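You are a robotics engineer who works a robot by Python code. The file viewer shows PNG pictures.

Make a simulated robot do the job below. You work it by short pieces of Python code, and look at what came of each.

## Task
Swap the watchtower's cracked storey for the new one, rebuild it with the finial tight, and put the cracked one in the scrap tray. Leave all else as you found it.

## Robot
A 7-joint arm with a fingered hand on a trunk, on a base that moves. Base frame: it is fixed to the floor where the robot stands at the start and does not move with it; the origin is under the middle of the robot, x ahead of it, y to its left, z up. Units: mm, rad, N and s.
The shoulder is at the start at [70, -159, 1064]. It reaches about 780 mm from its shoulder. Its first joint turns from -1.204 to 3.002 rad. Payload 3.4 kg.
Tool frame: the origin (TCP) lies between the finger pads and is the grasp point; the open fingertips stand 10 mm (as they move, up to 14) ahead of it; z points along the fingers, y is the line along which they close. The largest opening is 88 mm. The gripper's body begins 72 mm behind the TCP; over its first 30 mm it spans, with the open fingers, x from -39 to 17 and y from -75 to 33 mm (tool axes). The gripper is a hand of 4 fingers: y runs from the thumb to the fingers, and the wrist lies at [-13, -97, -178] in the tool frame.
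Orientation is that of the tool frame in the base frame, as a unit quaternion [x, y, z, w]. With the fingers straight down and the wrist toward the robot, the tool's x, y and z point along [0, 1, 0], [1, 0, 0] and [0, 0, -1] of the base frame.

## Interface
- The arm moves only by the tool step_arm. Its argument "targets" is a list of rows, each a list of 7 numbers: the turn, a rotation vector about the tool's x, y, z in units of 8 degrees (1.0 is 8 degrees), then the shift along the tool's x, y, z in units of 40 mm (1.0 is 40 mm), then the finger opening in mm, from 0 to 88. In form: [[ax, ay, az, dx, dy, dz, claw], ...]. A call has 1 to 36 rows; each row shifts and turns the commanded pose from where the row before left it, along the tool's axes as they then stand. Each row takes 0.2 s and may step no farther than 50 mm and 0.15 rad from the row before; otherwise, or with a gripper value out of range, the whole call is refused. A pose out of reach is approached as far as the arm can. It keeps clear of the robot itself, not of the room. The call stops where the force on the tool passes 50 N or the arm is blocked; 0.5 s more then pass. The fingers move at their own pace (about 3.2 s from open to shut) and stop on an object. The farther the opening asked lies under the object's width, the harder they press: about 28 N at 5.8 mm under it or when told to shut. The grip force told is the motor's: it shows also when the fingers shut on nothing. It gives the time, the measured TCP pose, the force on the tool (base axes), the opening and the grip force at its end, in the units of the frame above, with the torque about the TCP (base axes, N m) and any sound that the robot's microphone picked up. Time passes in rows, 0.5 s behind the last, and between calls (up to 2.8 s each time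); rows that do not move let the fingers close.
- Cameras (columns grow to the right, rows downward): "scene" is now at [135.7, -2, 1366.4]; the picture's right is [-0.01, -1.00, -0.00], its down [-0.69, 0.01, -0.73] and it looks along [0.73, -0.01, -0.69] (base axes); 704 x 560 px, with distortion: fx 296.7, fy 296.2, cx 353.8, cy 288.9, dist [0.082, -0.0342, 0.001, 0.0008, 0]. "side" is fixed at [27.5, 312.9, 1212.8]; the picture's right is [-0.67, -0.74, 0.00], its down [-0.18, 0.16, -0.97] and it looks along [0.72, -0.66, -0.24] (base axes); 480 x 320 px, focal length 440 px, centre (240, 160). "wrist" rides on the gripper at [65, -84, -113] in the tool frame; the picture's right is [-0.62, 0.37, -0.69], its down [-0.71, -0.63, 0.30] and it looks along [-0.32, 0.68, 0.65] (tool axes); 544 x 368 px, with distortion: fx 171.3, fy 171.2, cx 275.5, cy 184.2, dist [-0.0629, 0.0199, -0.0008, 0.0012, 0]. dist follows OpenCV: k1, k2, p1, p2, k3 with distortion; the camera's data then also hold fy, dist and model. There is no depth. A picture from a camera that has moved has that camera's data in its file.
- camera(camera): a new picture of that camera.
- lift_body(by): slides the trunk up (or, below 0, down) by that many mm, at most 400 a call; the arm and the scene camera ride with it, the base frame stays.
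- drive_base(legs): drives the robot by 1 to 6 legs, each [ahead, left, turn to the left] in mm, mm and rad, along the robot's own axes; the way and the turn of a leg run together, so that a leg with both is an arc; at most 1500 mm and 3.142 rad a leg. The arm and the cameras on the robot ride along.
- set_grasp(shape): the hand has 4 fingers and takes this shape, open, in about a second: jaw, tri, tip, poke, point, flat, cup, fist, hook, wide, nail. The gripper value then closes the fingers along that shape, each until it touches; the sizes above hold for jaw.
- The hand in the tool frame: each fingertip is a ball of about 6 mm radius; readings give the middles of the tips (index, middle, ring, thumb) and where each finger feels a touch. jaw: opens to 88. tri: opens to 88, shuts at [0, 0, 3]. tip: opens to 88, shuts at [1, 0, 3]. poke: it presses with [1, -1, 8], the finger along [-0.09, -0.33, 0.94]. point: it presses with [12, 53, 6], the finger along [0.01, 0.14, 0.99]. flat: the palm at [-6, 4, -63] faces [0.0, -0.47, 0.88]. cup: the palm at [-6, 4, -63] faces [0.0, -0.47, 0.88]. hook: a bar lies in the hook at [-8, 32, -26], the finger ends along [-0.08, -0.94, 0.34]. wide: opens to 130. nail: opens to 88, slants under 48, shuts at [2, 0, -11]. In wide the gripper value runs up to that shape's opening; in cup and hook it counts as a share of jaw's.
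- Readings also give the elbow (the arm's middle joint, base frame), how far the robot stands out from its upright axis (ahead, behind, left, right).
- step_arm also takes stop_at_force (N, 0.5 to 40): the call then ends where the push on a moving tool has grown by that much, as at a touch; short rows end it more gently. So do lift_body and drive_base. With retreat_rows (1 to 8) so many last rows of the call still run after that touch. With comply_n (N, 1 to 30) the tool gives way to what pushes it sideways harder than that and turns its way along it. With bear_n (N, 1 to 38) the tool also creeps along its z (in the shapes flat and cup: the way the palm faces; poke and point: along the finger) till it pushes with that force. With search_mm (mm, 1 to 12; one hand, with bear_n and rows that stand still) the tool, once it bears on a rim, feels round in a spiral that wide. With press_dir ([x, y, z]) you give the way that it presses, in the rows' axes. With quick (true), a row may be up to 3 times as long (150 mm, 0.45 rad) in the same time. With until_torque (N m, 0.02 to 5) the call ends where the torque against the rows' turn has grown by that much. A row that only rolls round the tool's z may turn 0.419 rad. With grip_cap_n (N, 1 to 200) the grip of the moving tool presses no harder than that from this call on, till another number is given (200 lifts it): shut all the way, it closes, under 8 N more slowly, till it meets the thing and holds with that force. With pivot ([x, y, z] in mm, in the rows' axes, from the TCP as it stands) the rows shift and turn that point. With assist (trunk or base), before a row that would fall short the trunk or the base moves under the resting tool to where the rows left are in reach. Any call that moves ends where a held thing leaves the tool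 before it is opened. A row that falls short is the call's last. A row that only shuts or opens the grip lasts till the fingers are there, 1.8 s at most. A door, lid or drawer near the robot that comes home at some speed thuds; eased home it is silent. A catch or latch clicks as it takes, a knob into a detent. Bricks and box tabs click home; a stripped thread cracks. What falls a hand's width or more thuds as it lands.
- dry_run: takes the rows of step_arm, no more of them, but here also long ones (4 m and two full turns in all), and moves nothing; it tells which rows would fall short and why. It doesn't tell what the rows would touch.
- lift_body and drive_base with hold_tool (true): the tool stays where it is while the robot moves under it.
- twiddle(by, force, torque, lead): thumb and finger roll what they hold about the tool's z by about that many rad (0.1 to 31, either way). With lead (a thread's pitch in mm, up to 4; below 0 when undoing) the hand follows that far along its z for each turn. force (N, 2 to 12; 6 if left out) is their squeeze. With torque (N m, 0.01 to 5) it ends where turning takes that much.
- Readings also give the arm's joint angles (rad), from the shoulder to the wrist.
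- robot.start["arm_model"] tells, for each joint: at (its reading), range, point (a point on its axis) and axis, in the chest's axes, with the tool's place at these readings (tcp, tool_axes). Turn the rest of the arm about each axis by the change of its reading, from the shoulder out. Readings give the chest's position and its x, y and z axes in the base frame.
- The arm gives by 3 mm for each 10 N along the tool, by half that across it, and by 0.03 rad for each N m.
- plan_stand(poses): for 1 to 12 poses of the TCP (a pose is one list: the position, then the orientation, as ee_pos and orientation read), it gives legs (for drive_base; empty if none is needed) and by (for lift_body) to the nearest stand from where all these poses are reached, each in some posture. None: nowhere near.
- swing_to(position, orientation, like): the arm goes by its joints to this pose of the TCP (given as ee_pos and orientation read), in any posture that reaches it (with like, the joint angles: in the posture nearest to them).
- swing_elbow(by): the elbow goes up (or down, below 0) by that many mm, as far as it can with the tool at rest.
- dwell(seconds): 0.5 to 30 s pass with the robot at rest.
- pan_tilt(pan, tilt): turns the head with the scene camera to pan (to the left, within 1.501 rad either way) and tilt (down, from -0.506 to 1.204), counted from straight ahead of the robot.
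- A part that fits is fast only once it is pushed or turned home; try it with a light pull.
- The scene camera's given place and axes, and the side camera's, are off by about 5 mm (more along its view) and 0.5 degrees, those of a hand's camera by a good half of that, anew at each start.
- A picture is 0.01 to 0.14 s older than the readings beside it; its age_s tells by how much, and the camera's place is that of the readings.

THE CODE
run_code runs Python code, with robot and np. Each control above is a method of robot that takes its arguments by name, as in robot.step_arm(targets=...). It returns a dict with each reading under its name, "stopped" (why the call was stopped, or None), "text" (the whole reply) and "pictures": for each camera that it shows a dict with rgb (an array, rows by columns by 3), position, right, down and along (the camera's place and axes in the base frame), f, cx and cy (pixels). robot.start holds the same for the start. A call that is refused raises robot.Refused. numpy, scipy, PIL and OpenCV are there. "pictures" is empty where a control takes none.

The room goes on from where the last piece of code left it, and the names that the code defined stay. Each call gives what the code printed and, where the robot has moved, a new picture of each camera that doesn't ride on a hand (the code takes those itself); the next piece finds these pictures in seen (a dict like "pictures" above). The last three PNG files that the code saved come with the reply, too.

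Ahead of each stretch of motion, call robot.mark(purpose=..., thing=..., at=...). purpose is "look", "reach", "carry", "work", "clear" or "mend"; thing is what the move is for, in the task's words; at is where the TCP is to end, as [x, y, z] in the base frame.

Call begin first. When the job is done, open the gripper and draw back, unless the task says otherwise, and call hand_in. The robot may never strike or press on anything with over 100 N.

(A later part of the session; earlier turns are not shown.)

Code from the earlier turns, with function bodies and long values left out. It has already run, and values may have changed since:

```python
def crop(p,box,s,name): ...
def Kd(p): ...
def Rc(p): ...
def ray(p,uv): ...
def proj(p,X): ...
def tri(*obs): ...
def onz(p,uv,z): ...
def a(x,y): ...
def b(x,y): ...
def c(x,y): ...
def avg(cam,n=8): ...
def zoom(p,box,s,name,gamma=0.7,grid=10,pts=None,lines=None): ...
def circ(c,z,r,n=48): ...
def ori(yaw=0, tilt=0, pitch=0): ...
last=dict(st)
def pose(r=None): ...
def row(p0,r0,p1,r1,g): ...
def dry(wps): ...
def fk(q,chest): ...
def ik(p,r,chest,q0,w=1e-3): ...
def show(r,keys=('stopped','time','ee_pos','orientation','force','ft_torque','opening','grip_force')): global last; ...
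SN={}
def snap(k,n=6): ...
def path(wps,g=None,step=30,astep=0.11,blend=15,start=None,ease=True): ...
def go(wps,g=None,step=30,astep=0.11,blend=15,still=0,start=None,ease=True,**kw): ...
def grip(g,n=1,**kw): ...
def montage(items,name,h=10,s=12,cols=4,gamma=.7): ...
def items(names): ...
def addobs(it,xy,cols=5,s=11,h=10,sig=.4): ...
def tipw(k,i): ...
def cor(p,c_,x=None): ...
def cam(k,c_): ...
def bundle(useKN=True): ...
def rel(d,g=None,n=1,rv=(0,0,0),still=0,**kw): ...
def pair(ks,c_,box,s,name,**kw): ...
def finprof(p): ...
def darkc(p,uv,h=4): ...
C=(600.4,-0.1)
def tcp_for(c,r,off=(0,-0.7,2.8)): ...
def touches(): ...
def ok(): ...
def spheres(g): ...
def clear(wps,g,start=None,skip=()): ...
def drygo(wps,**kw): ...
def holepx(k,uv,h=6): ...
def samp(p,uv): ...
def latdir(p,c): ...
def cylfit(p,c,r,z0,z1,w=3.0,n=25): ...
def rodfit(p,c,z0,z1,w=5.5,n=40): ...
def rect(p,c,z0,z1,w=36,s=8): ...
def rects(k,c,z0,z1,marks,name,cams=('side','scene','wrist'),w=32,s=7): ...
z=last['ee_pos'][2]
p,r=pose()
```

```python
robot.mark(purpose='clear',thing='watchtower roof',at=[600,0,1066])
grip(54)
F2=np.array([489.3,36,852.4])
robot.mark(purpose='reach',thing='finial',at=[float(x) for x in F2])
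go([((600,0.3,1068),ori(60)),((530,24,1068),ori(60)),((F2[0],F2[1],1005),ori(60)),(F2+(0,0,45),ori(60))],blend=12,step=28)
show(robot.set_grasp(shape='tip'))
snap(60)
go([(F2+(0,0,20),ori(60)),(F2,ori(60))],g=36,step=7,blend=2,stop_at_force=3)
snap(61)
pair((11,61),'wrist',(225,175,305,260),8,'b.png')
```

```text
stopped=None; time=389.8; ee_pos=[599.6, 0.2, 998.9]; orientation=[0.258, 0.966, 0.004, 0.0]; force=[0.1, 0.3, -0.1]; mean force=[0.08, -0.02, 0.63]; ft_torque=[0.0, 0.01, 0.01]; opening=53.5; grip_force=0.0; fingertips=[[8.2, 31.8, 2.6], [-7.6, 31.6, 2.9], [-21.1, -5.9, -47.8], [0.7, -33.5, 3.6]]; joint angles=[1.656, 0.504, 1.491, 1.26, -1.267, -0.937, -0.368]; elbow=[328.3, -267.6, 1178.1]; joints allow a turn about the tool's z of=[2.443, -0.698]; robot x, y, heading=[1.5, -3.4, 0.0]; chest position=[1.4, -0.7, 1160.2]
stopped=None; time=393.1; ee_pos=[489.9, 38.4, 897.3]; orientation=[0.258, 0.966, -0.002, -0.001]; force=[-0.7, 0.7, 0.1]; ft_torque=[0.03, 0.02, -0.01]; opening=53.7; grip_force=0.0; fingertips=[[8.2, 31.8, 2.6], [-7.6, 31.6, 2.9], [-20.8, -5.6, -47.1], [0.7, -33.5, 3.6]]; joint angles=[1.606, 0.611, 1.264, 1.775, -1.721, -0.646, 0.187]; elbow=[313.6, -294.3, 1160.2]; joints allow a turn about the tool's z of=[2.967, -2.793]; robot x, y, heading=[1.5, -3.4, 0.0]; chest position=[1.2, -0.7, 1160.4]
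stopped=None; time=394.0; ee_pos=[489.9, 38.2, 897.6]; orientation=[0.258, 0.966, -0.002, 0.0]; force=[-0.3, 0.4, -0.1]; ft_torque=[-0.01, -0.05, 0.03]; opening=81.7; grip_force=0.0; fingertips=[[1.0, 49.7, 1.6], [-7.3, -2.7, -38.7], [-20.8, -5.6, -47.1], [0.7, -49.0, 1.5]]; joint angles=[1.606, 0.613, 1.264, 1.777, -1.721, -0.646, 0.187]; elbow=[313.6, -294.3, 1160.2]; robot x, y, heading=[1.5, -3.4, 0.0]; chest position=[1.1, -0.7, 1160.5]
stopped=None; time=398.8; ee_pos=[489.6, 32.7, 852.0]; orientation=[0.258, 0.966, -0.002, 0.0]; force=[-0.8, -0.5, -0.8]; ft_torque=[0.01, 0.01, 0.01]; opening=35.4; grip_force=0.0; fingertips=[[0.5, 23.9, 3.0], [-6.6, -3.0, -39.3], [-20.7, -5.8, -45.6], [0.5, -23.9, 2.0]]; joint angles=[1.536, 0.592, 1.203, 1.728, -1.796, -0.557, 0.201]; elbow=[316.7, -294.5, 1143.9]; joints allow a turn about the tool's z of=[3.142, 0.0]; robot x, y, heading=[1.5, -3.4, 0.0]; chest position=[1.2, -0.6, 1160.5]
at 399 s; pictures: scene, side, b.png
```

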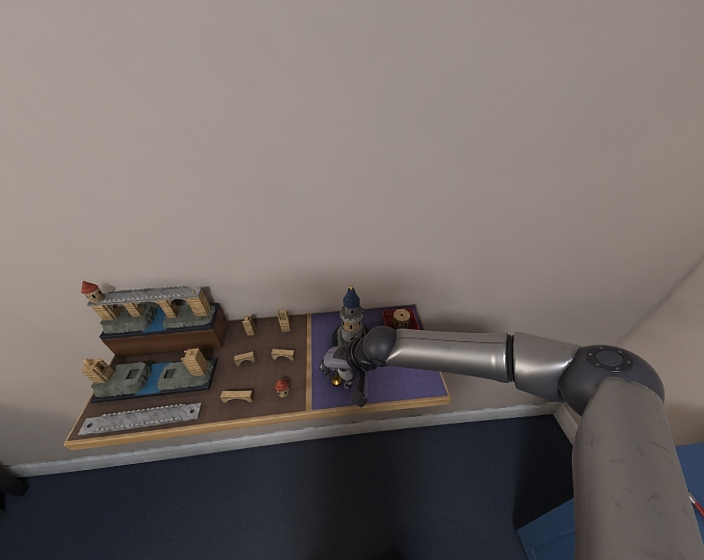

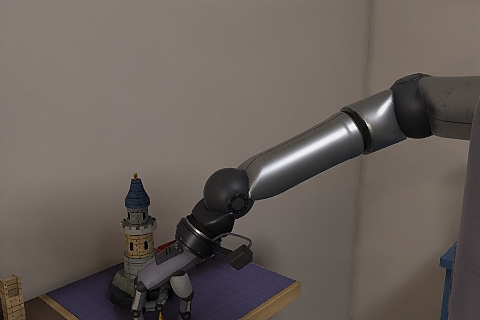

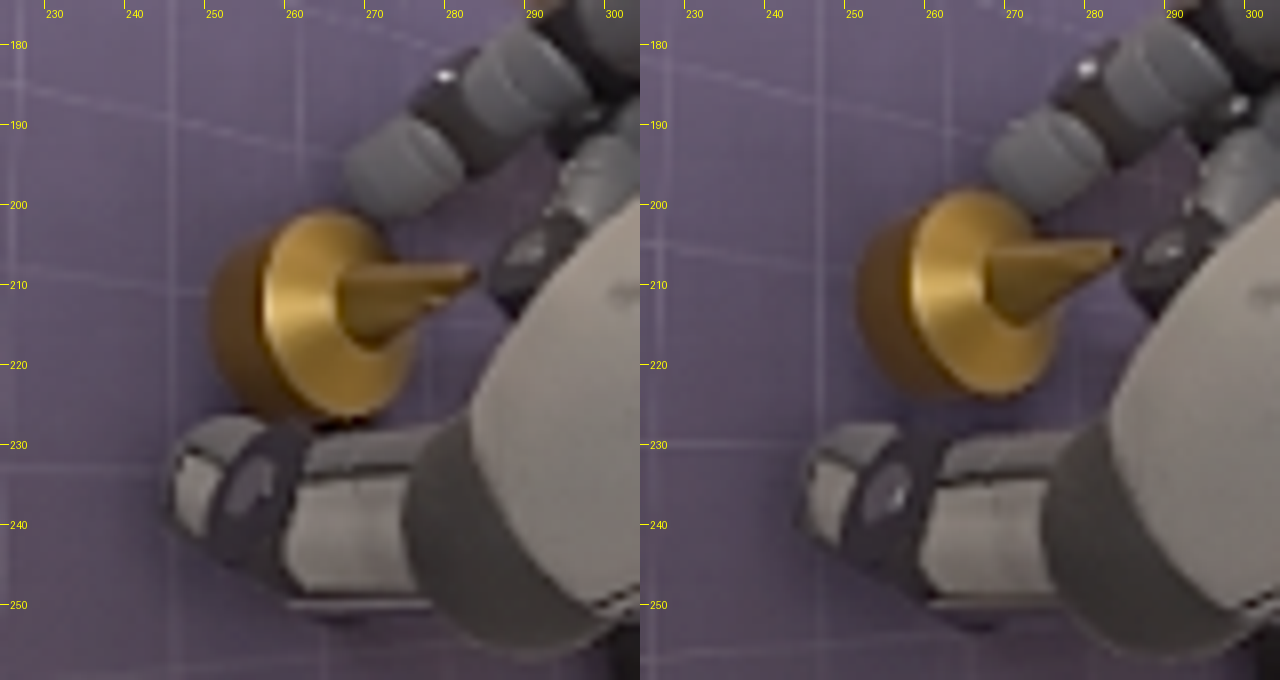

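```python
w=cam(61,'wrist');d=onz(w,(267.5,211.0),852.3)-onz(w,(266.9,213.2),852.3);print(d)
rel((d[0]*.7,d[1],0),g=10,n=1,still=8,grip_cap_n=8)
snap(62);print(touches())
pair((9,62),'wrist',(225,175,305,260),8,'b.png')
```

```text
[0.68 2.23 0.  ]
stopped=None; time=400.8; ee_pos=[489.2, 35.5, 852.3]; orientation=[0.258, 0.966, -0.002, 0.0]; force=[0.9, -0.4, 0.2]; mean force=[-0.05, -0.03, 0.03]; ft_torque=[-0.03, 0.02, -0.02]; opening=18.4; grip_force=8.1; fingertips=[[0.8, 14.9, 2.6], [-7.2, -2.2, -49.2], [-20.9, -4.6, -53.8], [-0.1, -14.3, 1.3]]; touch=[[0.9, 11.9, 2.6], None, None, [0.1, -10.8, 1.5]]; joint angles=[1.536, 0.585, 1.203, 1.724, -1.796, -0.557, 0.204]; elbow=[314.2, -291.3, 1141.0]; joints allow a turn about the tool's z of=[3.142, 0.0]; robot x, y, heading=[1.5, -3.4, 0.0]; chest position=[1.1, -0.7, 1160.5]
[[494.35  46.25 849.65]
 [483.73  26.18 850.84]]
at 401 s; pictures: scene, side, b.png
```

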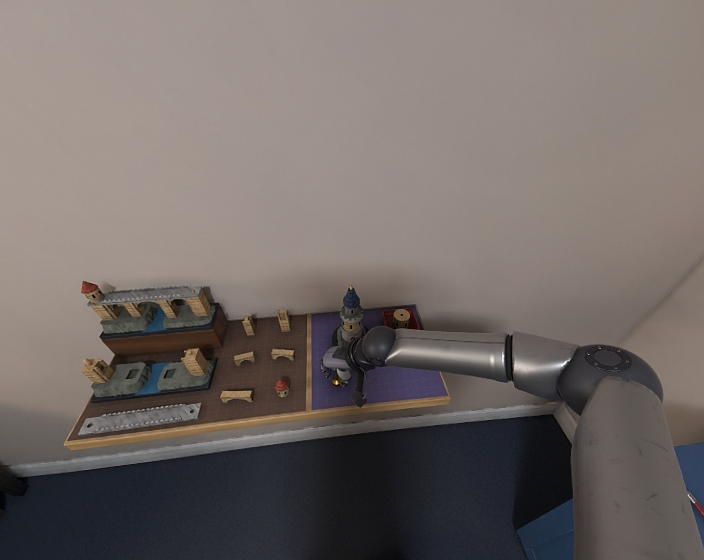

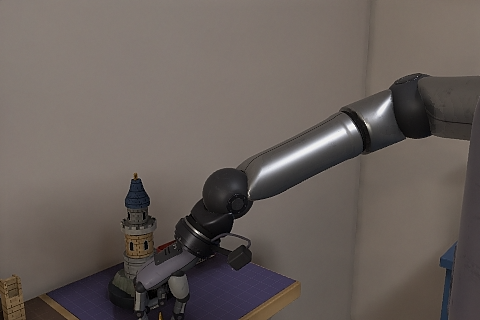

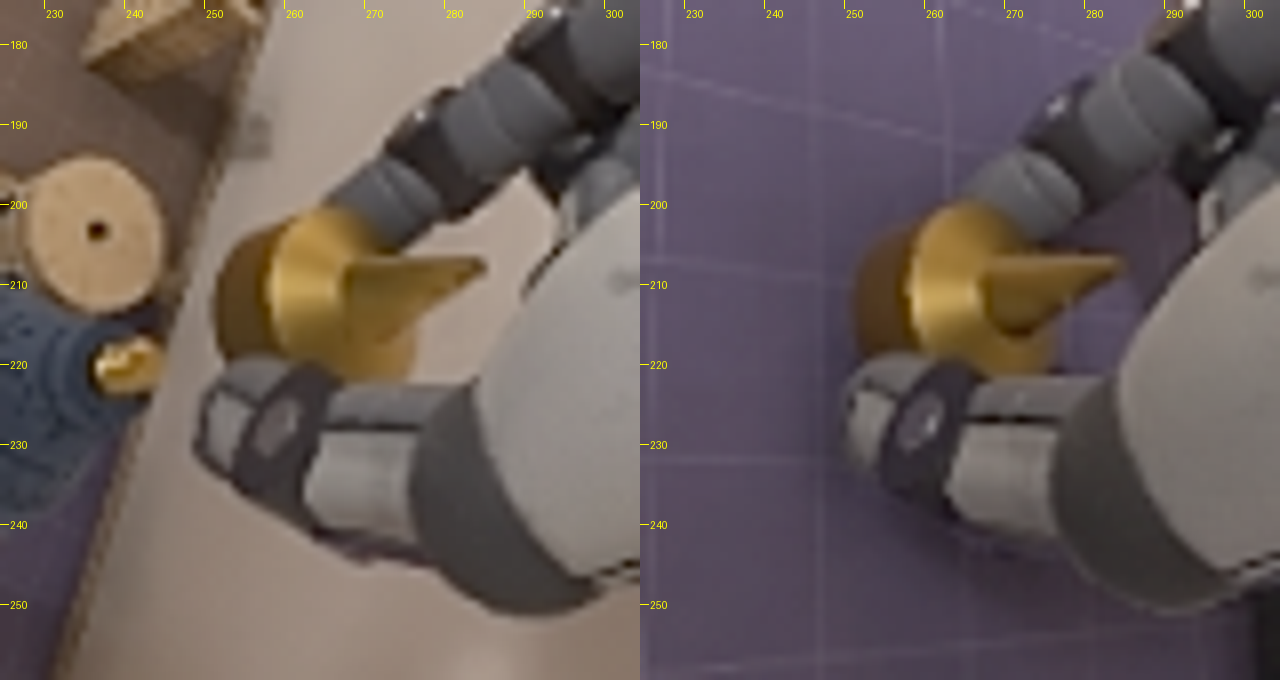

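```python
robot.mark(purpose='carry',thing='finial',at=[600.4,0,1045])
p,r=pose()
go([((p[0],p[1],1005),ori(66)),((540,22,1072),ori(75)),((600.6,0,1072),ori(80)),((600.6,0,1062),ori(80))],blend=10,step=28)
snap(63)
z=last['ee_pos'][2]
rects(63,C,1005,1095,[(11.2,z-9,z+1),(2.5,1031,1040),(0,1040,1095)],'a.png',w=22,s=10)
```

```text
stopped=None; time=403.9; ee_pos=[600.6, 1.0, 1060.9]; orientation=[0.089, 0.996, 0.002, -0.002]; force=[0.5, -0.2, -0.5]; ft_torque=[-0.01, 0.01, 0.01]; opening=18.8; grip_force=7.9; fingertips=[[0.8, 14.9, 2.6], [-7.2, -2.2, -49.2], [-22.3, -3.5, -54.6], [1.6, -15.0, 2.1]]; touch=[[1.0, 12.1, 3.3], None, None, [0.9, -10.2, 1.9]]; joint angles=[1.709, 0.372, 1.597, 0.953, -1.033, -1.26, -0.845]; elbow=[336.1, -235.9, 1199.3]; joints allow a turn about the tool's z of=[2.793, -0.349]; robot x, y, heading=[1.5, -3.4, 0.0]; chest position=[1.0, -1.6, 1161.4]
at 404 s; pictures: scene, side, a.png
```

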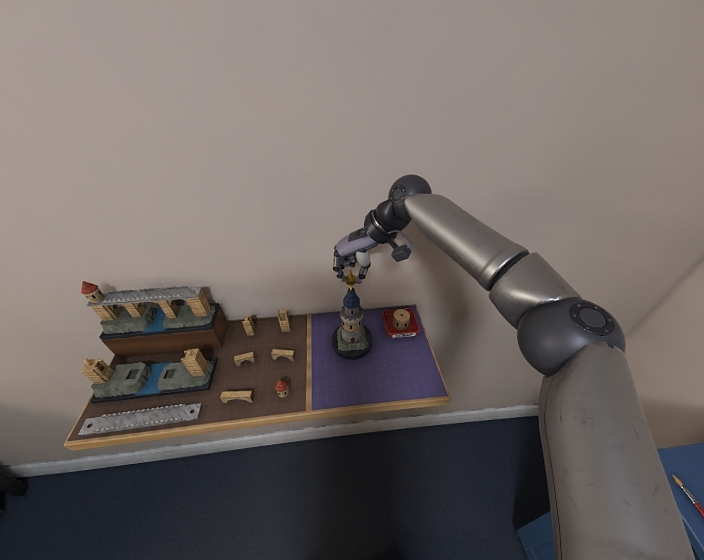

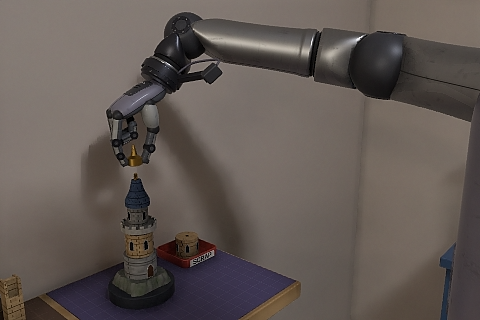

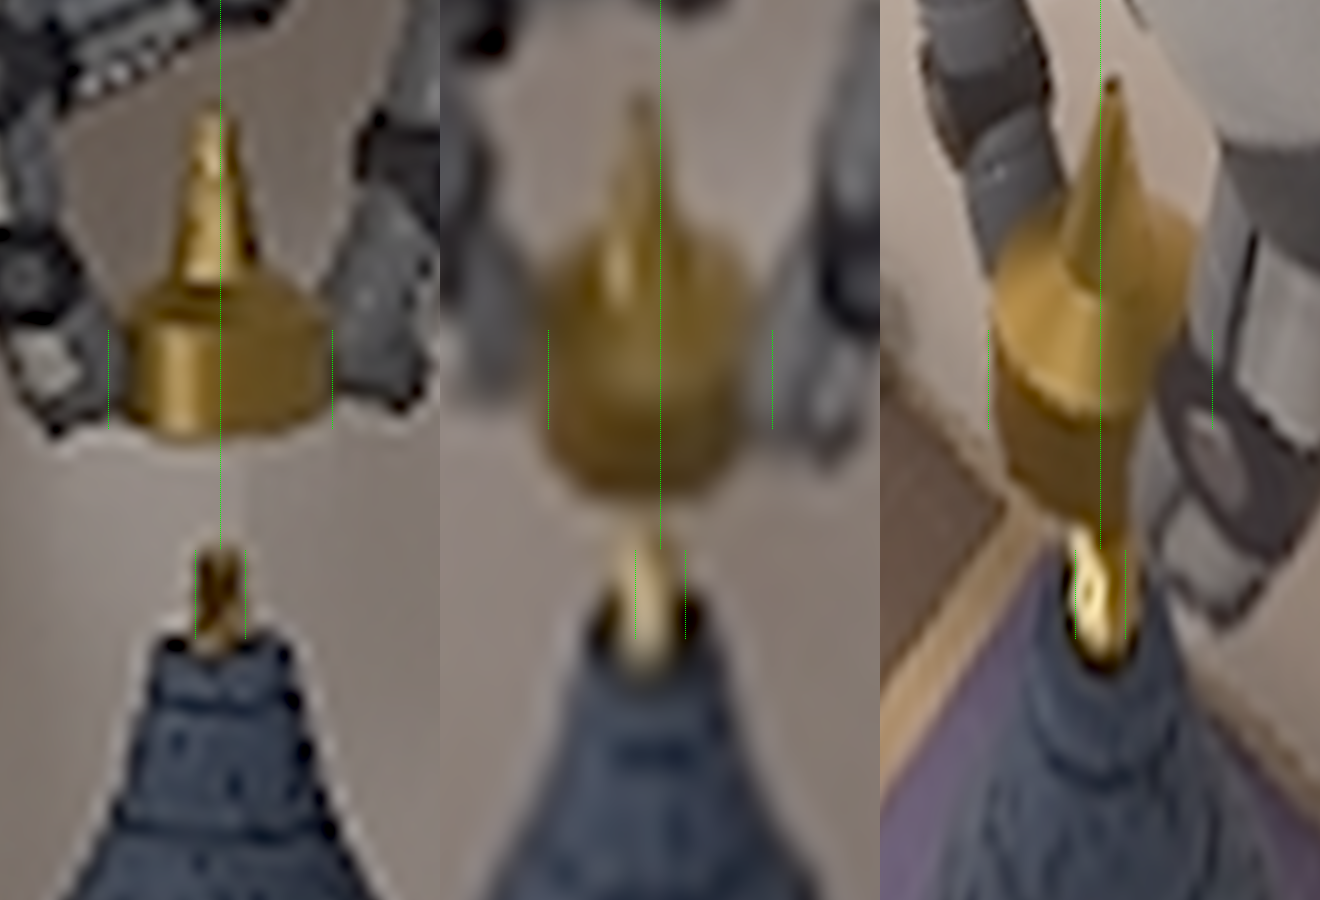

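```python
p,r=pose()
go([(p+(-0.5,0.5,-4),r),(p+(-0.5,0.5,-21),r)],step=2.1,blend=0,ease=False,stop_at_force=2)
snap(64)
z=last['ee_pos'][2]
rects(64,C,1005,1085,[(11.2,z-9,z+1),(0,1040,1085)],'a.png',w=22,s=10)
pair((2,7,64),'side',(115,145,155,195),10,'b.png',grid=5)
```

```text
stopped=stopped in row 11: the force on the tool changed by as much as was asked; the commanded pose now lies on the row's line, as far along as the tool got; time=406.8; ee_pos=[600.8, -0.1, 1044.3]; orientation=[0.09, 0.996, 0.002, -0.001]; force=[0.1, 0.0, -0.2]; ft_torque=[-0.01, 0.0, -0.01]; opening=19.0; grip_force=7.8; fingertips=[[0.8, 14.9, 2.6], [-7.2, -2.2, -49.2], [-22.3, -3.5, -54.6], [1.6, -15.0, 2.1]]; touch=[[1.0, 12.0, 2.5], None, None, [1.5, -11.2, 2.5]]; joint angles=[1.684, 0.386, 1.578, 0.979, -1.035, -1.222, -0.853]; elbow=[336.8, -236.5, 1192.2]; joints allow a turn about the tool's z of=[2.793, -0.349]; robot x, y, heading=[1.5, -3.4, 0.0]; chest position=[0.8, -1.6, 1161.4]; stopped in row 11=the force on the tool changed by as much as was asked; the commanded pose now lies on the row's line, as far along as the tool got
at 407 s; pictures: scene, side, a.png, b.png
```

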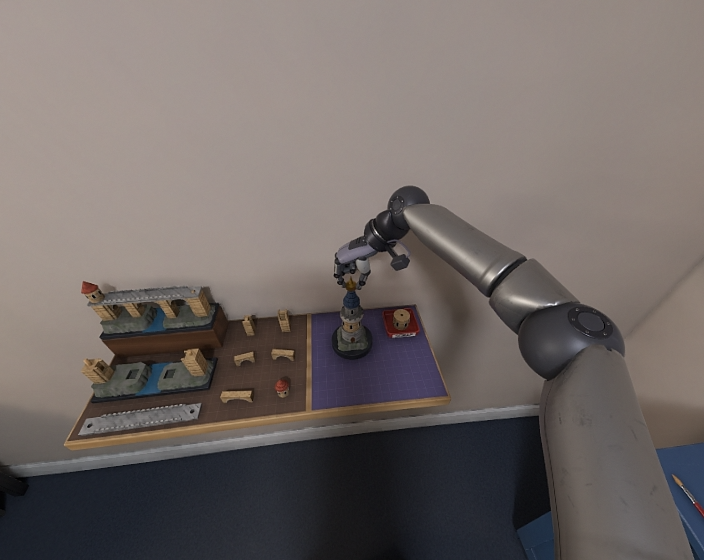

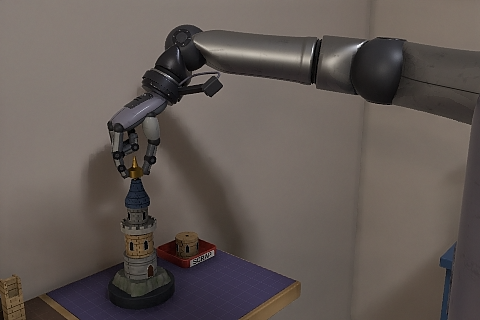

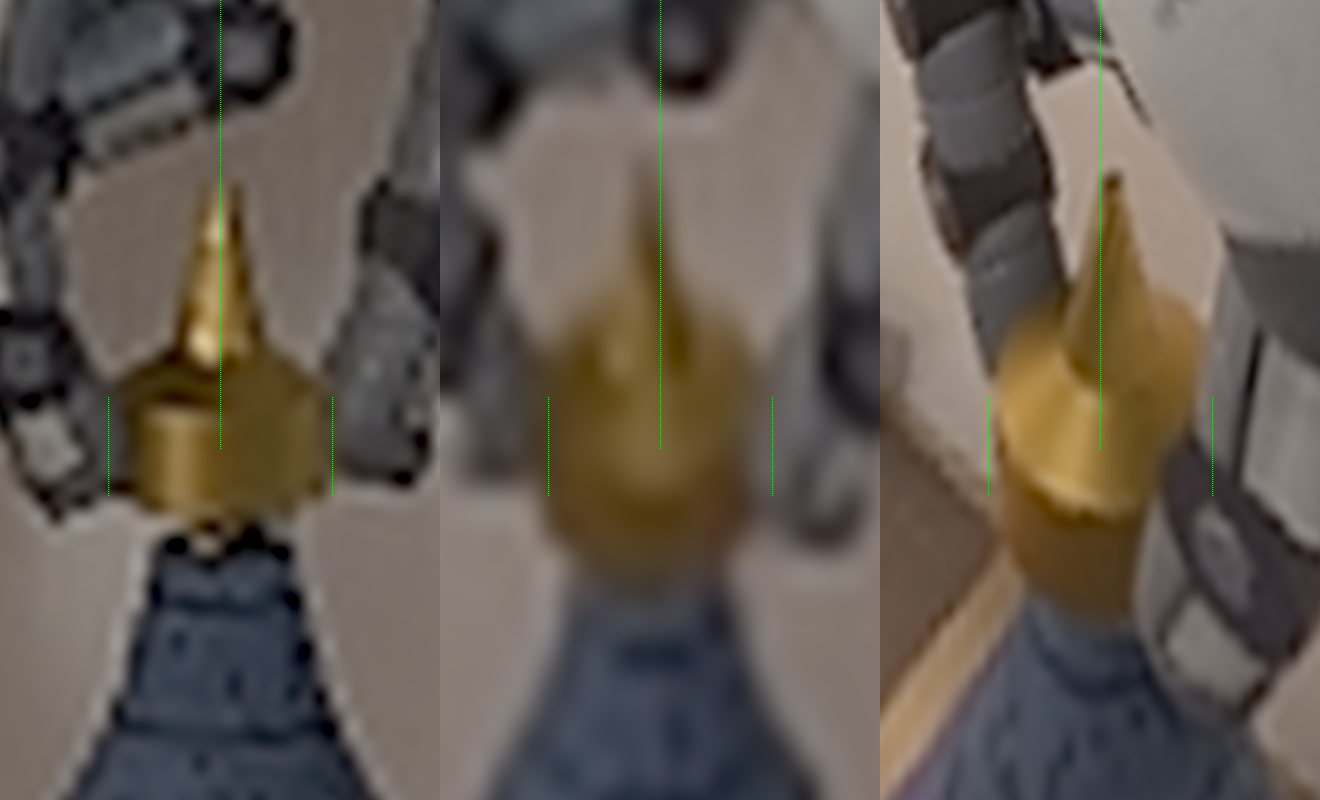

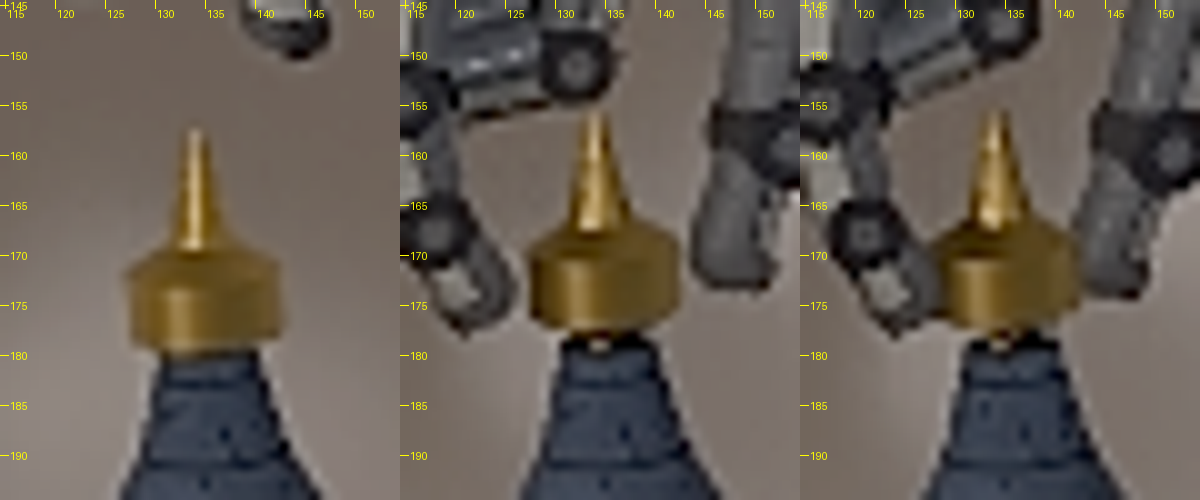

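```python
robot.mark(purpose='work',thing='finial',at=[600.5,0.5,1041])
r=robot.twiddle(by=13,force=8,lead=0.8,torque=0.08);show(r)
snap(65)
pair((2,64,65),'side',(115,145,155,195),10,'b.png',grid=5)
pair((64,65),'side',(100,145,180,315),6,'a.png')
```

```text
stopped=None; time=442.8; ee_pos=[600.7, -0.4, 1042.8]; orientation=[0.09, 0.996, 0.002, -0.001]; force=[-0.7, -0.3, -0.7]; ft_torque=[-0.01, -0.03, -0.04]; opening=26.8; grip_force=0.1; fingertips=[[6.1, 18.2, 3.1], [-6.5, -2.6, -43.8], [-22.2, -4.6, -49.9], [-4.6, -18.0, 3.0]]; joint angles=[1.682, 0.387, 1.576, 0.986, -1.035, -1.218, -0.852]; elbow=[336.4, -238.2, 1192.3]; robot x, y, heading=[1.5, -3.4, 0.0]; chest position=[0.7, -1.5, 1161.4]; fingers rolled=13.142; strokes=18
at 443 s; pictures: scene, side, b.png, a.png
```

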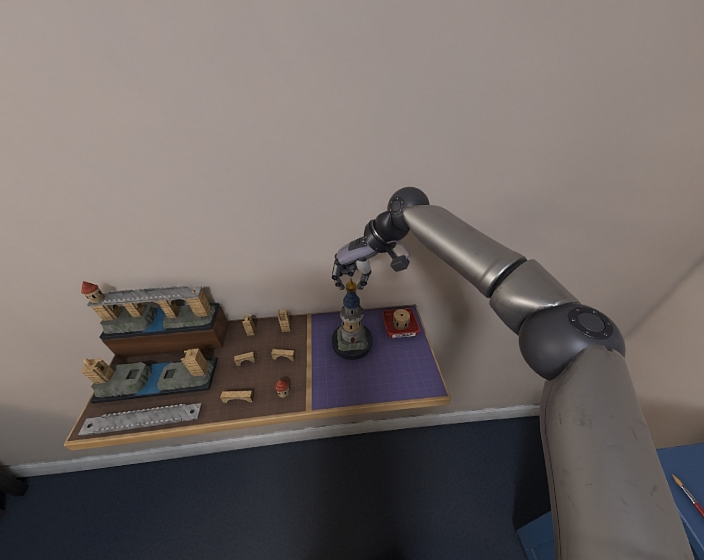

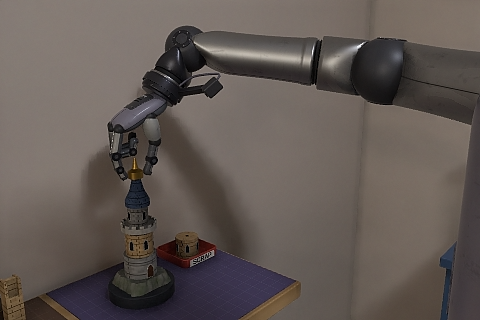

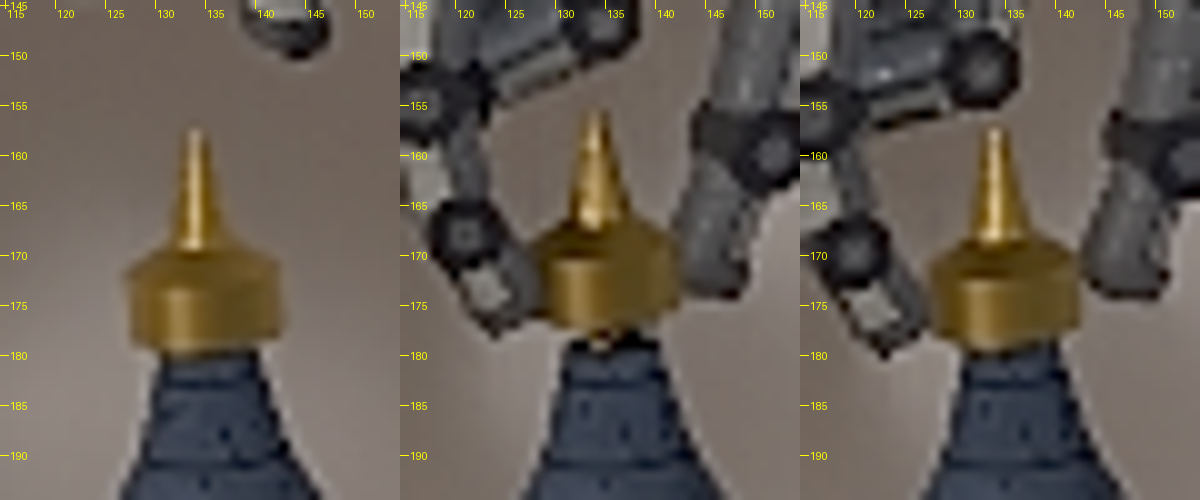

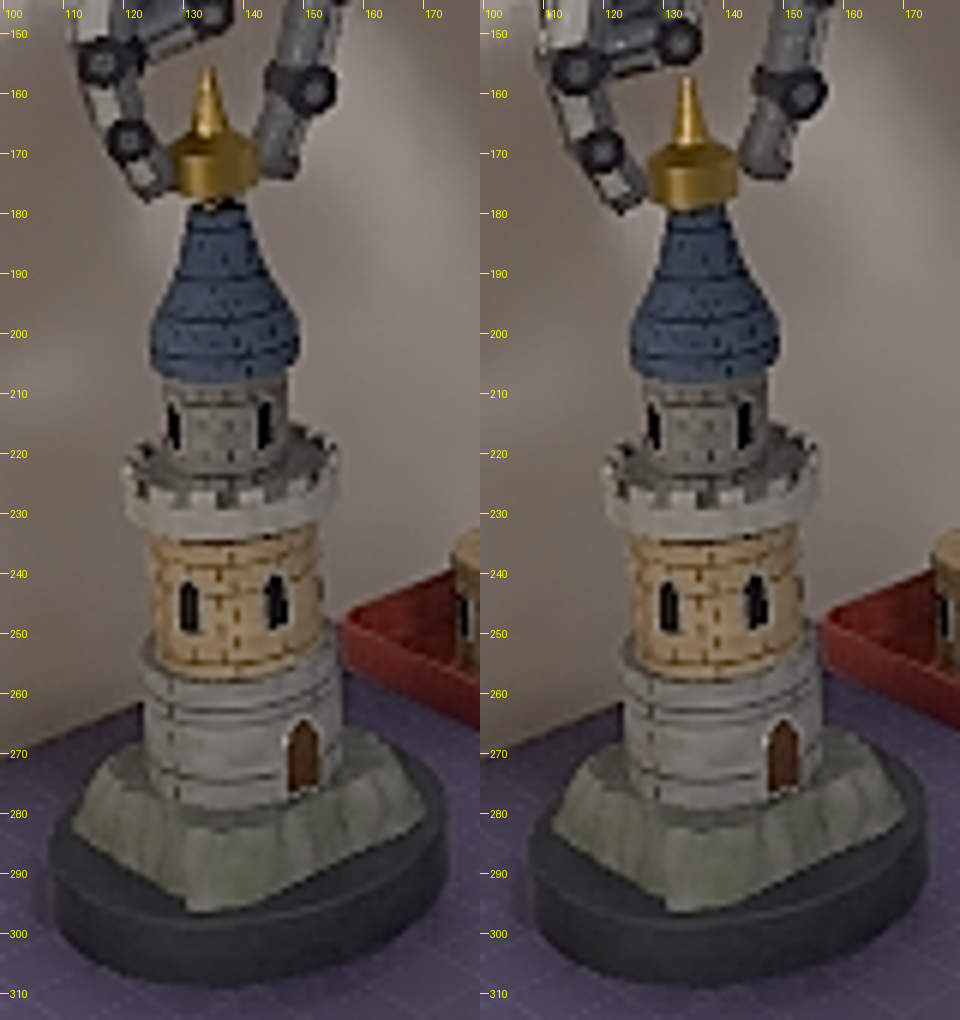

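```python
r=robot.twiddle(by=14,force=8,lead=0.8,torque=0.08);show(r)
snap(66)
pair((2,65,66),'side',(115,145,155,195),10,'b.png',grid=5)
pair((65,66),'side',(100,145,180,315),6,'a.png')
for j in(0,3):
    for k in (2,5,66): print(k,finprof(SN[k]['side'])[j])
```

```text
stopped=the twist at the wrist rose to the torque asked for; time=463.7; ee_pos=[600.5, -0.2, 1041.1]; orientation=[0.09, 0.996, 0.002, -0.001]; force=[-0.4, -0.7, -0.2]; mean force=[0.07, 0.17, -0.05]; ft_torque=[0.01, -0.01, -0.04]; opening=29.1; grip_force=0.2; fingertips=[[-0.2, 20.3, 3.4], [-6.6, -1.8, -43.6], [-21.1, -5.4, -49.3], [0.3, -19.7, 2.2]]; joint angles=[1.682, 0.389, 1.576, 0.986, -1.035, -1.216, -0.852]; elbow=[336.4, -238.2, 1192.3]; robot x, y, heading=[1.5, -3.4, 0.0]; chest position=[0.8, -1.6, 1161.4]; fingers rolled=6.772; strokes=9
2 [ 0.33  0.36  0.39  0.37  0.31  0.56  0.46  0.45  0.45  0.36  0.39  0.39  0.39  0.38  0.25  0.27 -0.03 -0.12 -0.31]
5 [ 0.34  0.41  0.39  0.33  0.47  0.53  0.43  0.53  0.34  0.38  0.39  0.39  0.38  0.34  0.21  0.13 -0.09 -0.14 -0.3 ]
66 [ 0.35  0.35  0.43  0.38  0.28  0.64  0.51  0.51  0.48  0.36  0.39  0.39  0.4   0.38  0.26  0.27 -0.02 -0.11 -0.36]
2 [70.39 68.61 65.78 66.83 78.89 32.61 38.33 38.28 41.33 60.44 57.28 57.22 57.44 57.67 67.67 28.33 32.28 39.   16.17]
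5 [73.78 65.28 67.83 82.   50.06 31.28 35.5  31.17 58.72 58.28 57.56 58.22 58.22 60.78 66.   26.06 30.61 35.28 17.5 ]
66 [73.   73.56 65.61 71.22 91.83 22.28 29.56 29.17 34.22 57.72 53.72 54.   54.28 54.39 63.33 31.   28.33 37.61 12.89]
at 464 s; pictures: scene, side, b.png, a.png
```

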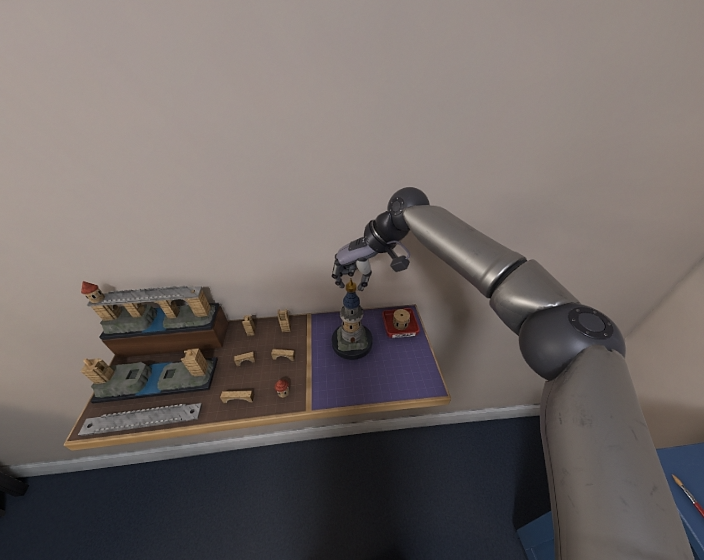

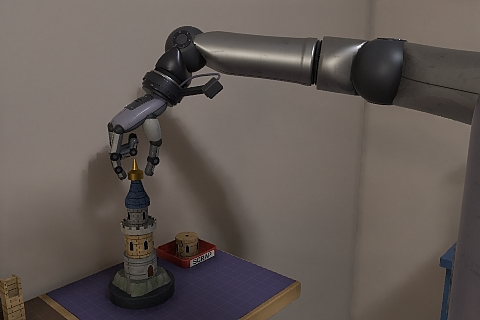

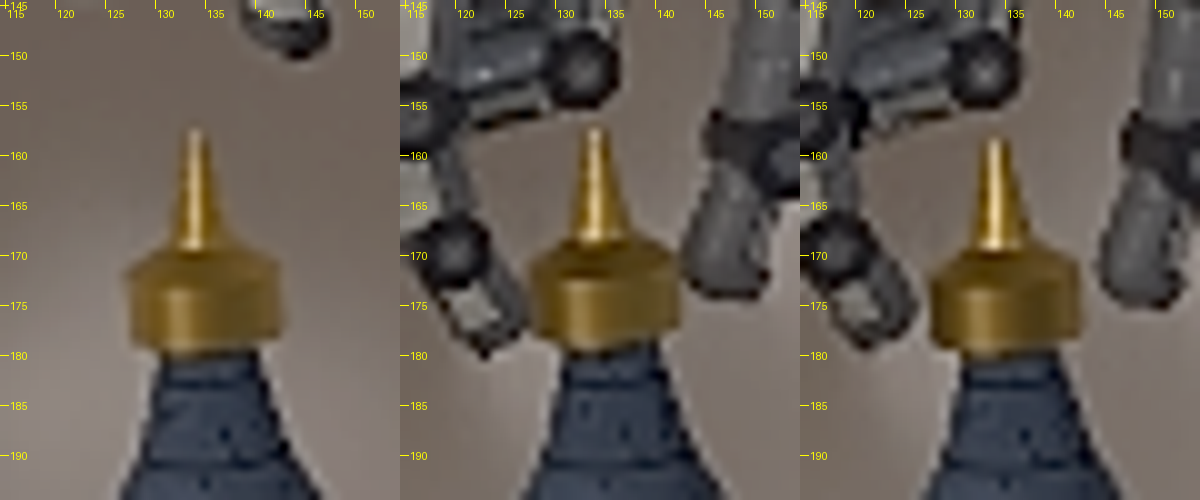

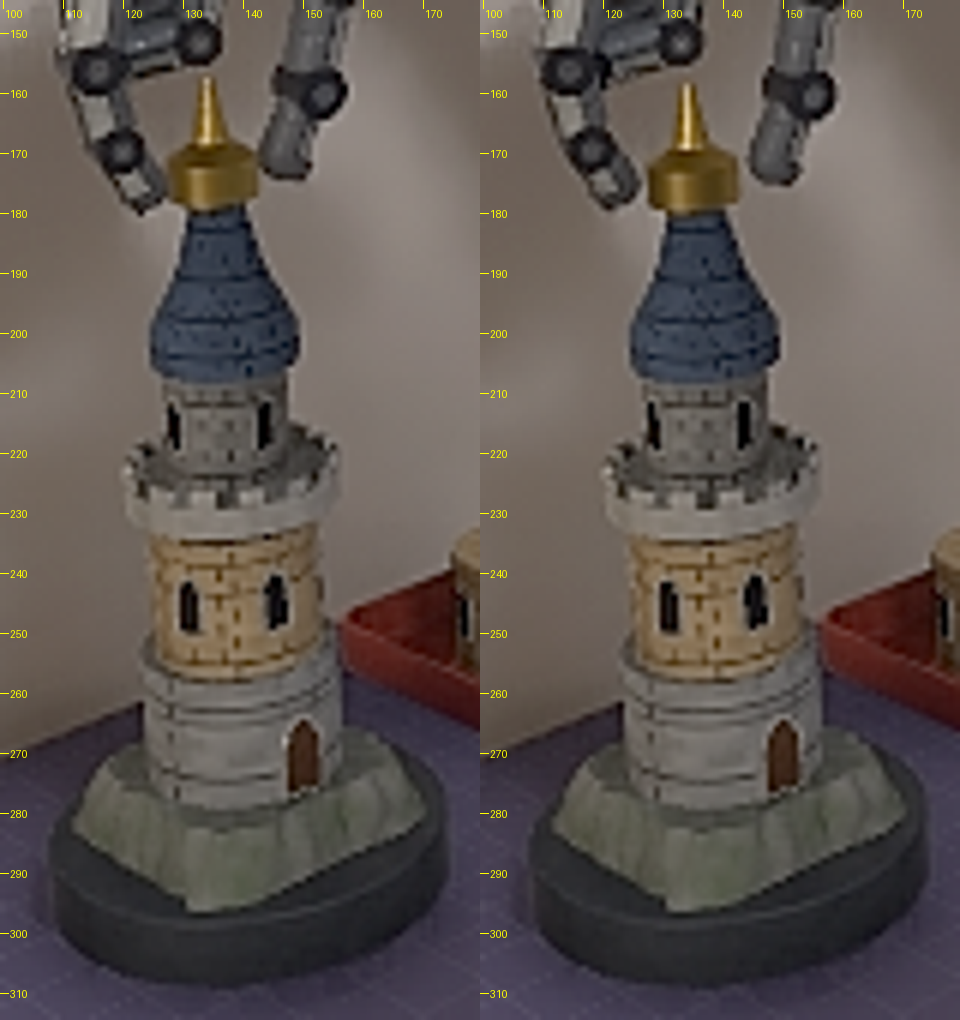

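```python
rel((0,0.3,-0.5),g=10,n=1,still=5,grip_cap_n=8)
rel((0,0,0),rv=(0,0,0.36),n=12,still=2,until_torque=0.15)
snap(67)
pair((66,67),'side',(100,145,180,315),6,'a.png')
for k in (2,66,67): print(k,finprof(SN[k]['side'])[0])
```

```text
stopped=None; time=465.9; ee_pos=[600.7, 0.1, 1040.8]; orientation=[0.09, 0.996, 0.002, -0.001]; force=[0.4, 0.3, 1.1]; mean force=[0.35, 0.6, 0.07]; ft_torque=[-0.03, 0.01, -0.03]; opening=17.5; grip_force=7.9; fingertips=[[0.2, 15.2, 3.0], [-7.5, -2.7, -48.6], [-20.9, -4.2, -53.7], [-0.6, -15.1, 3.4]]; touch=[[0.1, 12.0, 2.2], None, None, [0.0, -10.7, 2.8]]; joint angles=[1.681, 0.389, 1.576, 0.986, -1.035, -1.216, -0.852]; elbow=[336.3, -238.4, 1190.8]; joints allow a turn about the tool's z of=[2.793, -0.349]; robot x, y, heading=[1.5, -3.4, 0.0]; chest position=[1.0, -1.4, 1161.4]
stopped=None; time=470.3; ee_pos=[601.0, 0.5, 1040.5]; orientation=[0.261, 0.965, 0.003, -0.002]; force=[0.8, 0.1, -0.3]; mean force=[-0.12, 0.22, -0.24]; ft_torque=[0.03, 0.0, 0.13]; opening=18.3; grip_force=7.7; fingertips=[[0.9, 14.5, 2.4], [-6.9, -1.4, -50.2], [-20.8, -3.4, -54.7], [-0.9, -15.5, 1.5]]; touch=[[-0.1, 12.1, 3.1], None, None, [0.1, -10.7, 1.4]]; joint angles=[1.77, 0.49, 1.436, 1.234, -1.166, -0.976, -0.374]; elbow=[326.2, -265.3, 1209.8]; joints allow a turn about the tool's z of=[2.443, -0.698]; robot x, y, heading=[1.5, -3.4, 0.0]; chest position=[0.7, -1.6, 1161.4]
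2 [ 0.33  0.36  0.39  0.37  0.31  0.56  0.46  0.45  0.45  0.36  0.39  0.39  0.39  0.38  0.25  0.27 -0.03 -0.12 -0.31]
66 [ 0.35  0.35  0.43  0.38  0.28  0.64  0.51  0.51  0.48  0.36  0.39  0.39  0.4   0.38  0.26  0.27 -0.02 -0.11 -0.36]
67 [ 0.37  0.38  0.42  0.44  0.34  0.6   0.48  0.47  0.5   0.34  0.39  0.39  0.39  0.38  0.28  0.23  0.01 -0.11 -0.37]
at 470 s; pictures: scene, side, a.png
```

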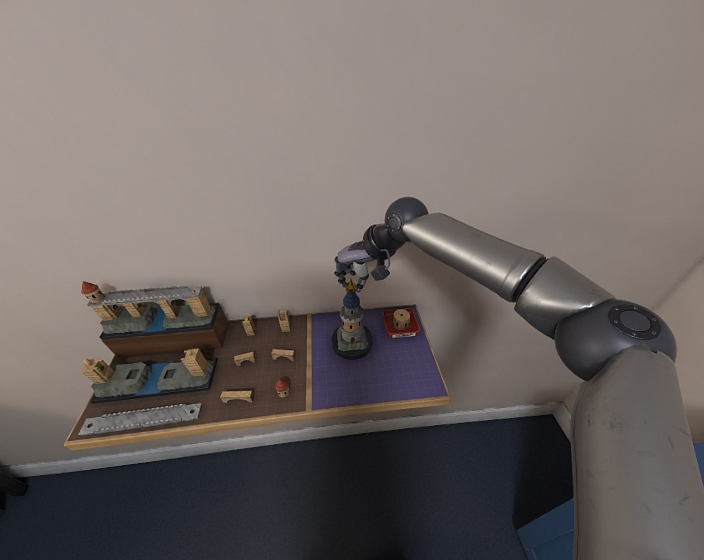

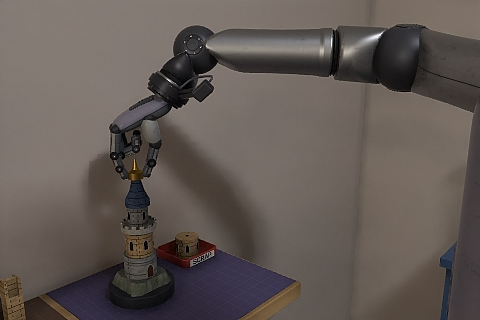

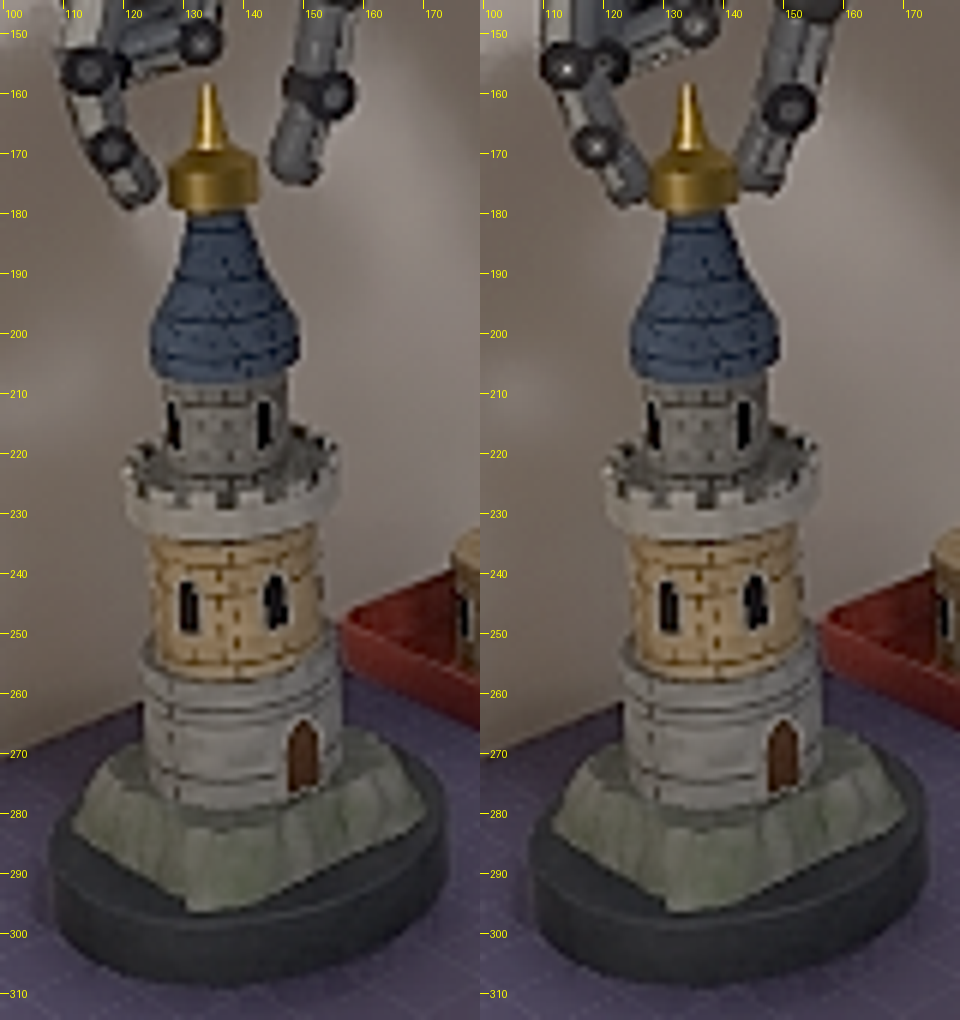

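```python
rel((0,0,0),rv=(0,0,0.3),n=10,still=2,until_torque=0.07)
snap(68)
pair((67,68),'side',(100,145,180,315),6,'a.png')
for k in (2,67,68): print(k,finprof(SN[k]['side'])[0])
```

```text
stopped=None; time=472.8; ee_pos=[598.5, 2.7, 1042.7]; orientation=[0.406, 0.914, 0.002, 0.001]; force=[-1.6, 2.8, 1.3]; mean force=[-2.11, 2.68, 0.42]; ft_torque=[0.04, 0.04, 0.06]; opening=16.5; grip_force=8.0; fingertips=[[0.7, 14.1, 2.9], [-6.9, -1.4, -50.2], [-20.8, -3.4, -54.7], [2.1, -14.1, 1.8]]; touch=[[-1.1, 11.0, 2.8], None, None, [0.8, -10.3, 2.2]]; joint angles=[1.868, 0.51, 1.311, 1.389, -1.379, -0.862, 0.134]; elbow=[320.2, -273.4, 1227.1]; joints allow a turn about the tool's z of=[2.094, -1.047]; robot x, y, heading=[1.5, -3.4, 0.0]; chest position=[-0.0, -0.0, 1160.5]
2 [ 0.33  0.36  0.39  0.37  0.31  0.56  0.46  0.45  0.45  0.36  0.39  0.39  0.39  0.38  0.25  0.27 -0.03 -0.12 -0.31]
67 [ 0.37  0.38  0.42  0.44  0.34  0.6   0.48  0.47  0.5   0.34  0.39  0.39  0.39  0.38  0.28  0.23  0.01 -0.11 -0.37]
68 [ 0.42  0.43  0.47  0.38  0.54  0.57  0.51  0.59  0.35  0.41  0.41  0.41  0.4   0.33  0.21  0.08 -0.09 -0.24 -0.14]
at 473 s; pictures: scene, side, a.png
```

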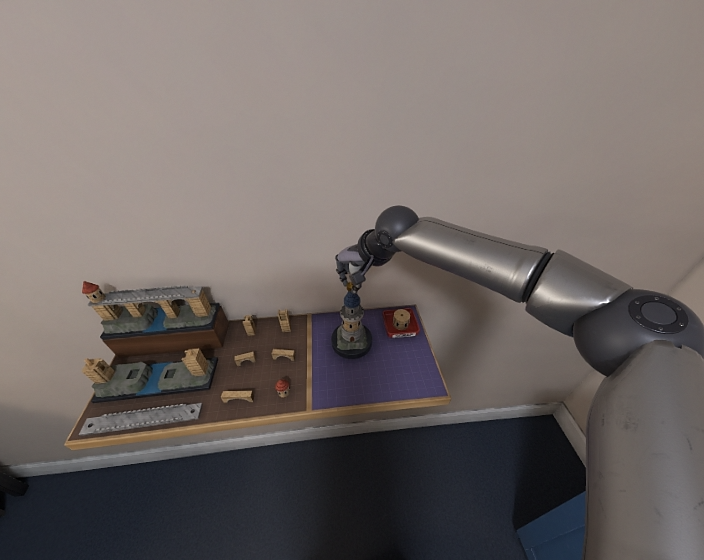

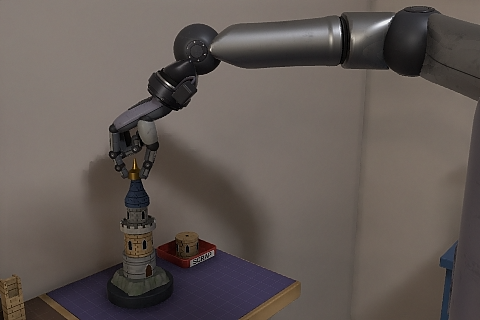

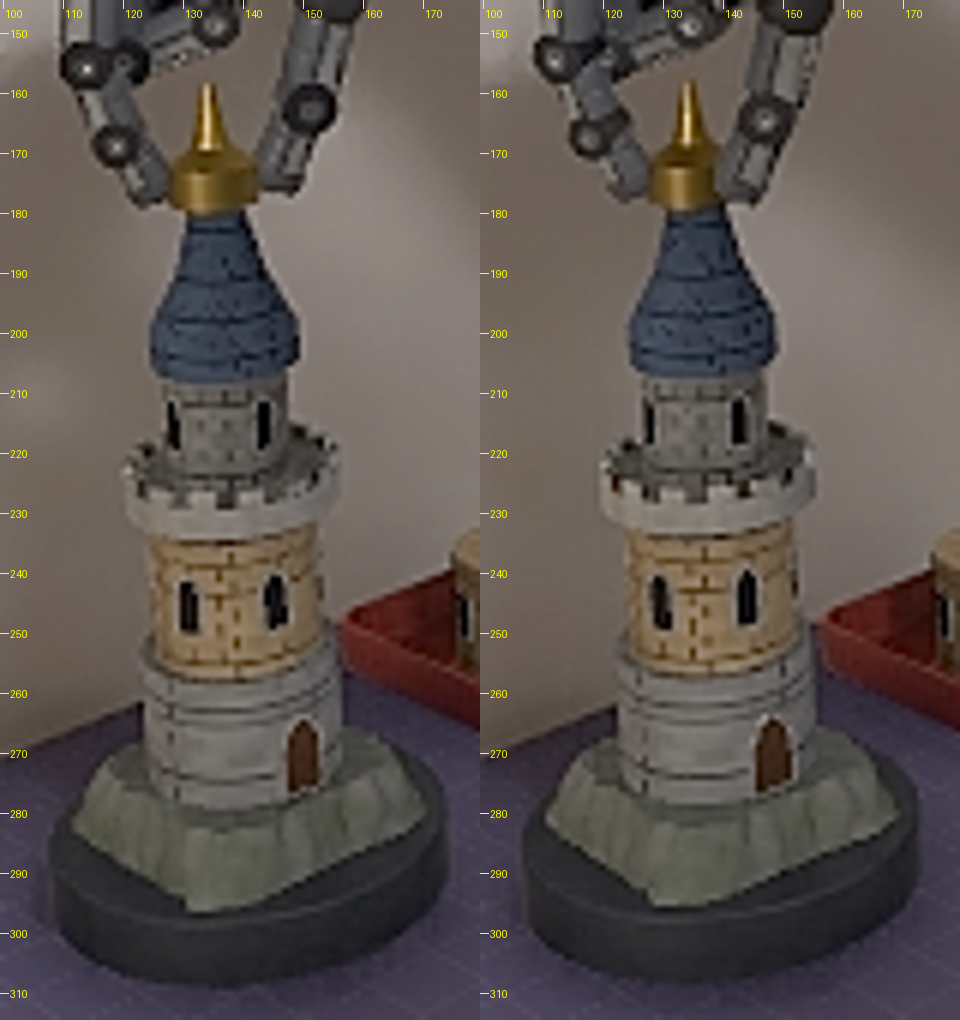

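```python
robot.mark(purpose='clear',thing='finial',at=[500,-150,1120])
grip(42)
p,r=pose()
go([((p[0],p[1],1100),r),((500,-150,1120),ori(35))],g=80,blend=14,step=24)
snap(69,8)
pair((0,69),'side',(95,150,180,315),6,'a.png')
pair((1,69),'scene',(200,265,460,425),3,'b.png')
zoom(SN[69]['side'],(95,150,235,315),6,'c.png')
for k in (2,67,69): print(k,finprof(SN[k]['side'])[0])
```

```text
stopped=None; time=474.4; ee_pos=[600.0, 1.0, 1040.5]; orientation=[0.406, 0.914, 0.0, 0.002]; force=[-0.3, -0.7, -0.4]; mean force=[-0.6, 1.02, 0.37]; ft_torque=[-0.03, -0.01, 0.01]; opening=42.0; grip_force=0.1; fingertips=[[-0.3, 26.5, 3.2], [-8.0, -3.2, -40.1], [-21.2, -6.4, -45.3], [0.5, -27.9, 1.9]]; joint angles=[1.869, 0.506, 1.307, 1.384, -1.379, -0.866, 0.134]; elbow=[317.8, -269.6, 1229.5]; joints allow a turn about the tool's z of=[2.094, -1.047]; robot x, y, heading=[1.5, -3.4, 0.0]; chest position=[0.5, -1.2, 1159.2]
stopped=None; time=477.7; ee_pos=[500.9, -151.4, 1121.2]; orientation=[0.461, 0.888, 0.0, -0.002]; force=[0.6, 0.3, 0.4]; ft_torque=[-0.01, -0.01, -0.02]; opening=78.8; grip_force=0.3; fingertips=[[-0.2, 46.2, 2.9], [-8.0, -3.2, -40.1], [-21.2, -6.4, -45.3], [-0.6, -45.5, 1.4]]; joint angles=[2.138, 1.091, 1.333, 1.855, -1.346, -1.121, 0.166]; elbow=[204.1, -396.0, 1238.8]; joints allow a turn about the tool's z of=[3.316, -1.92]; robot x, y, heading=[1.5, -3.4, 0.0]; chest position=[0.7, -1.5, 1160.0]
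2 [ 0.33  0.36  0.39  0.37  0.31  0.56  0.46  0.45  0.45  0.36  0.39  0.39  0.39  0.38  0.25  0.27 -0.03 -0.12 -0.31]
67 [ 0.37  0.38  0.42  0.44  0.34  0.6   0.48  0.47  0.5   0.34  0.39  0.39  0.39  0.38  0.28  0.23  0.01 -0.11 -0.37]
69 [ 0.25  0.28  0.3   0.33  0.31  0.47  0.4   0.38  0.41  0.45  0.42  0.42  0.42  0.4   0.26  0.2  -0.06 -0.12 -0.34]
at 478 s; pictures: scene, side, a.png, b.png, c.png
```

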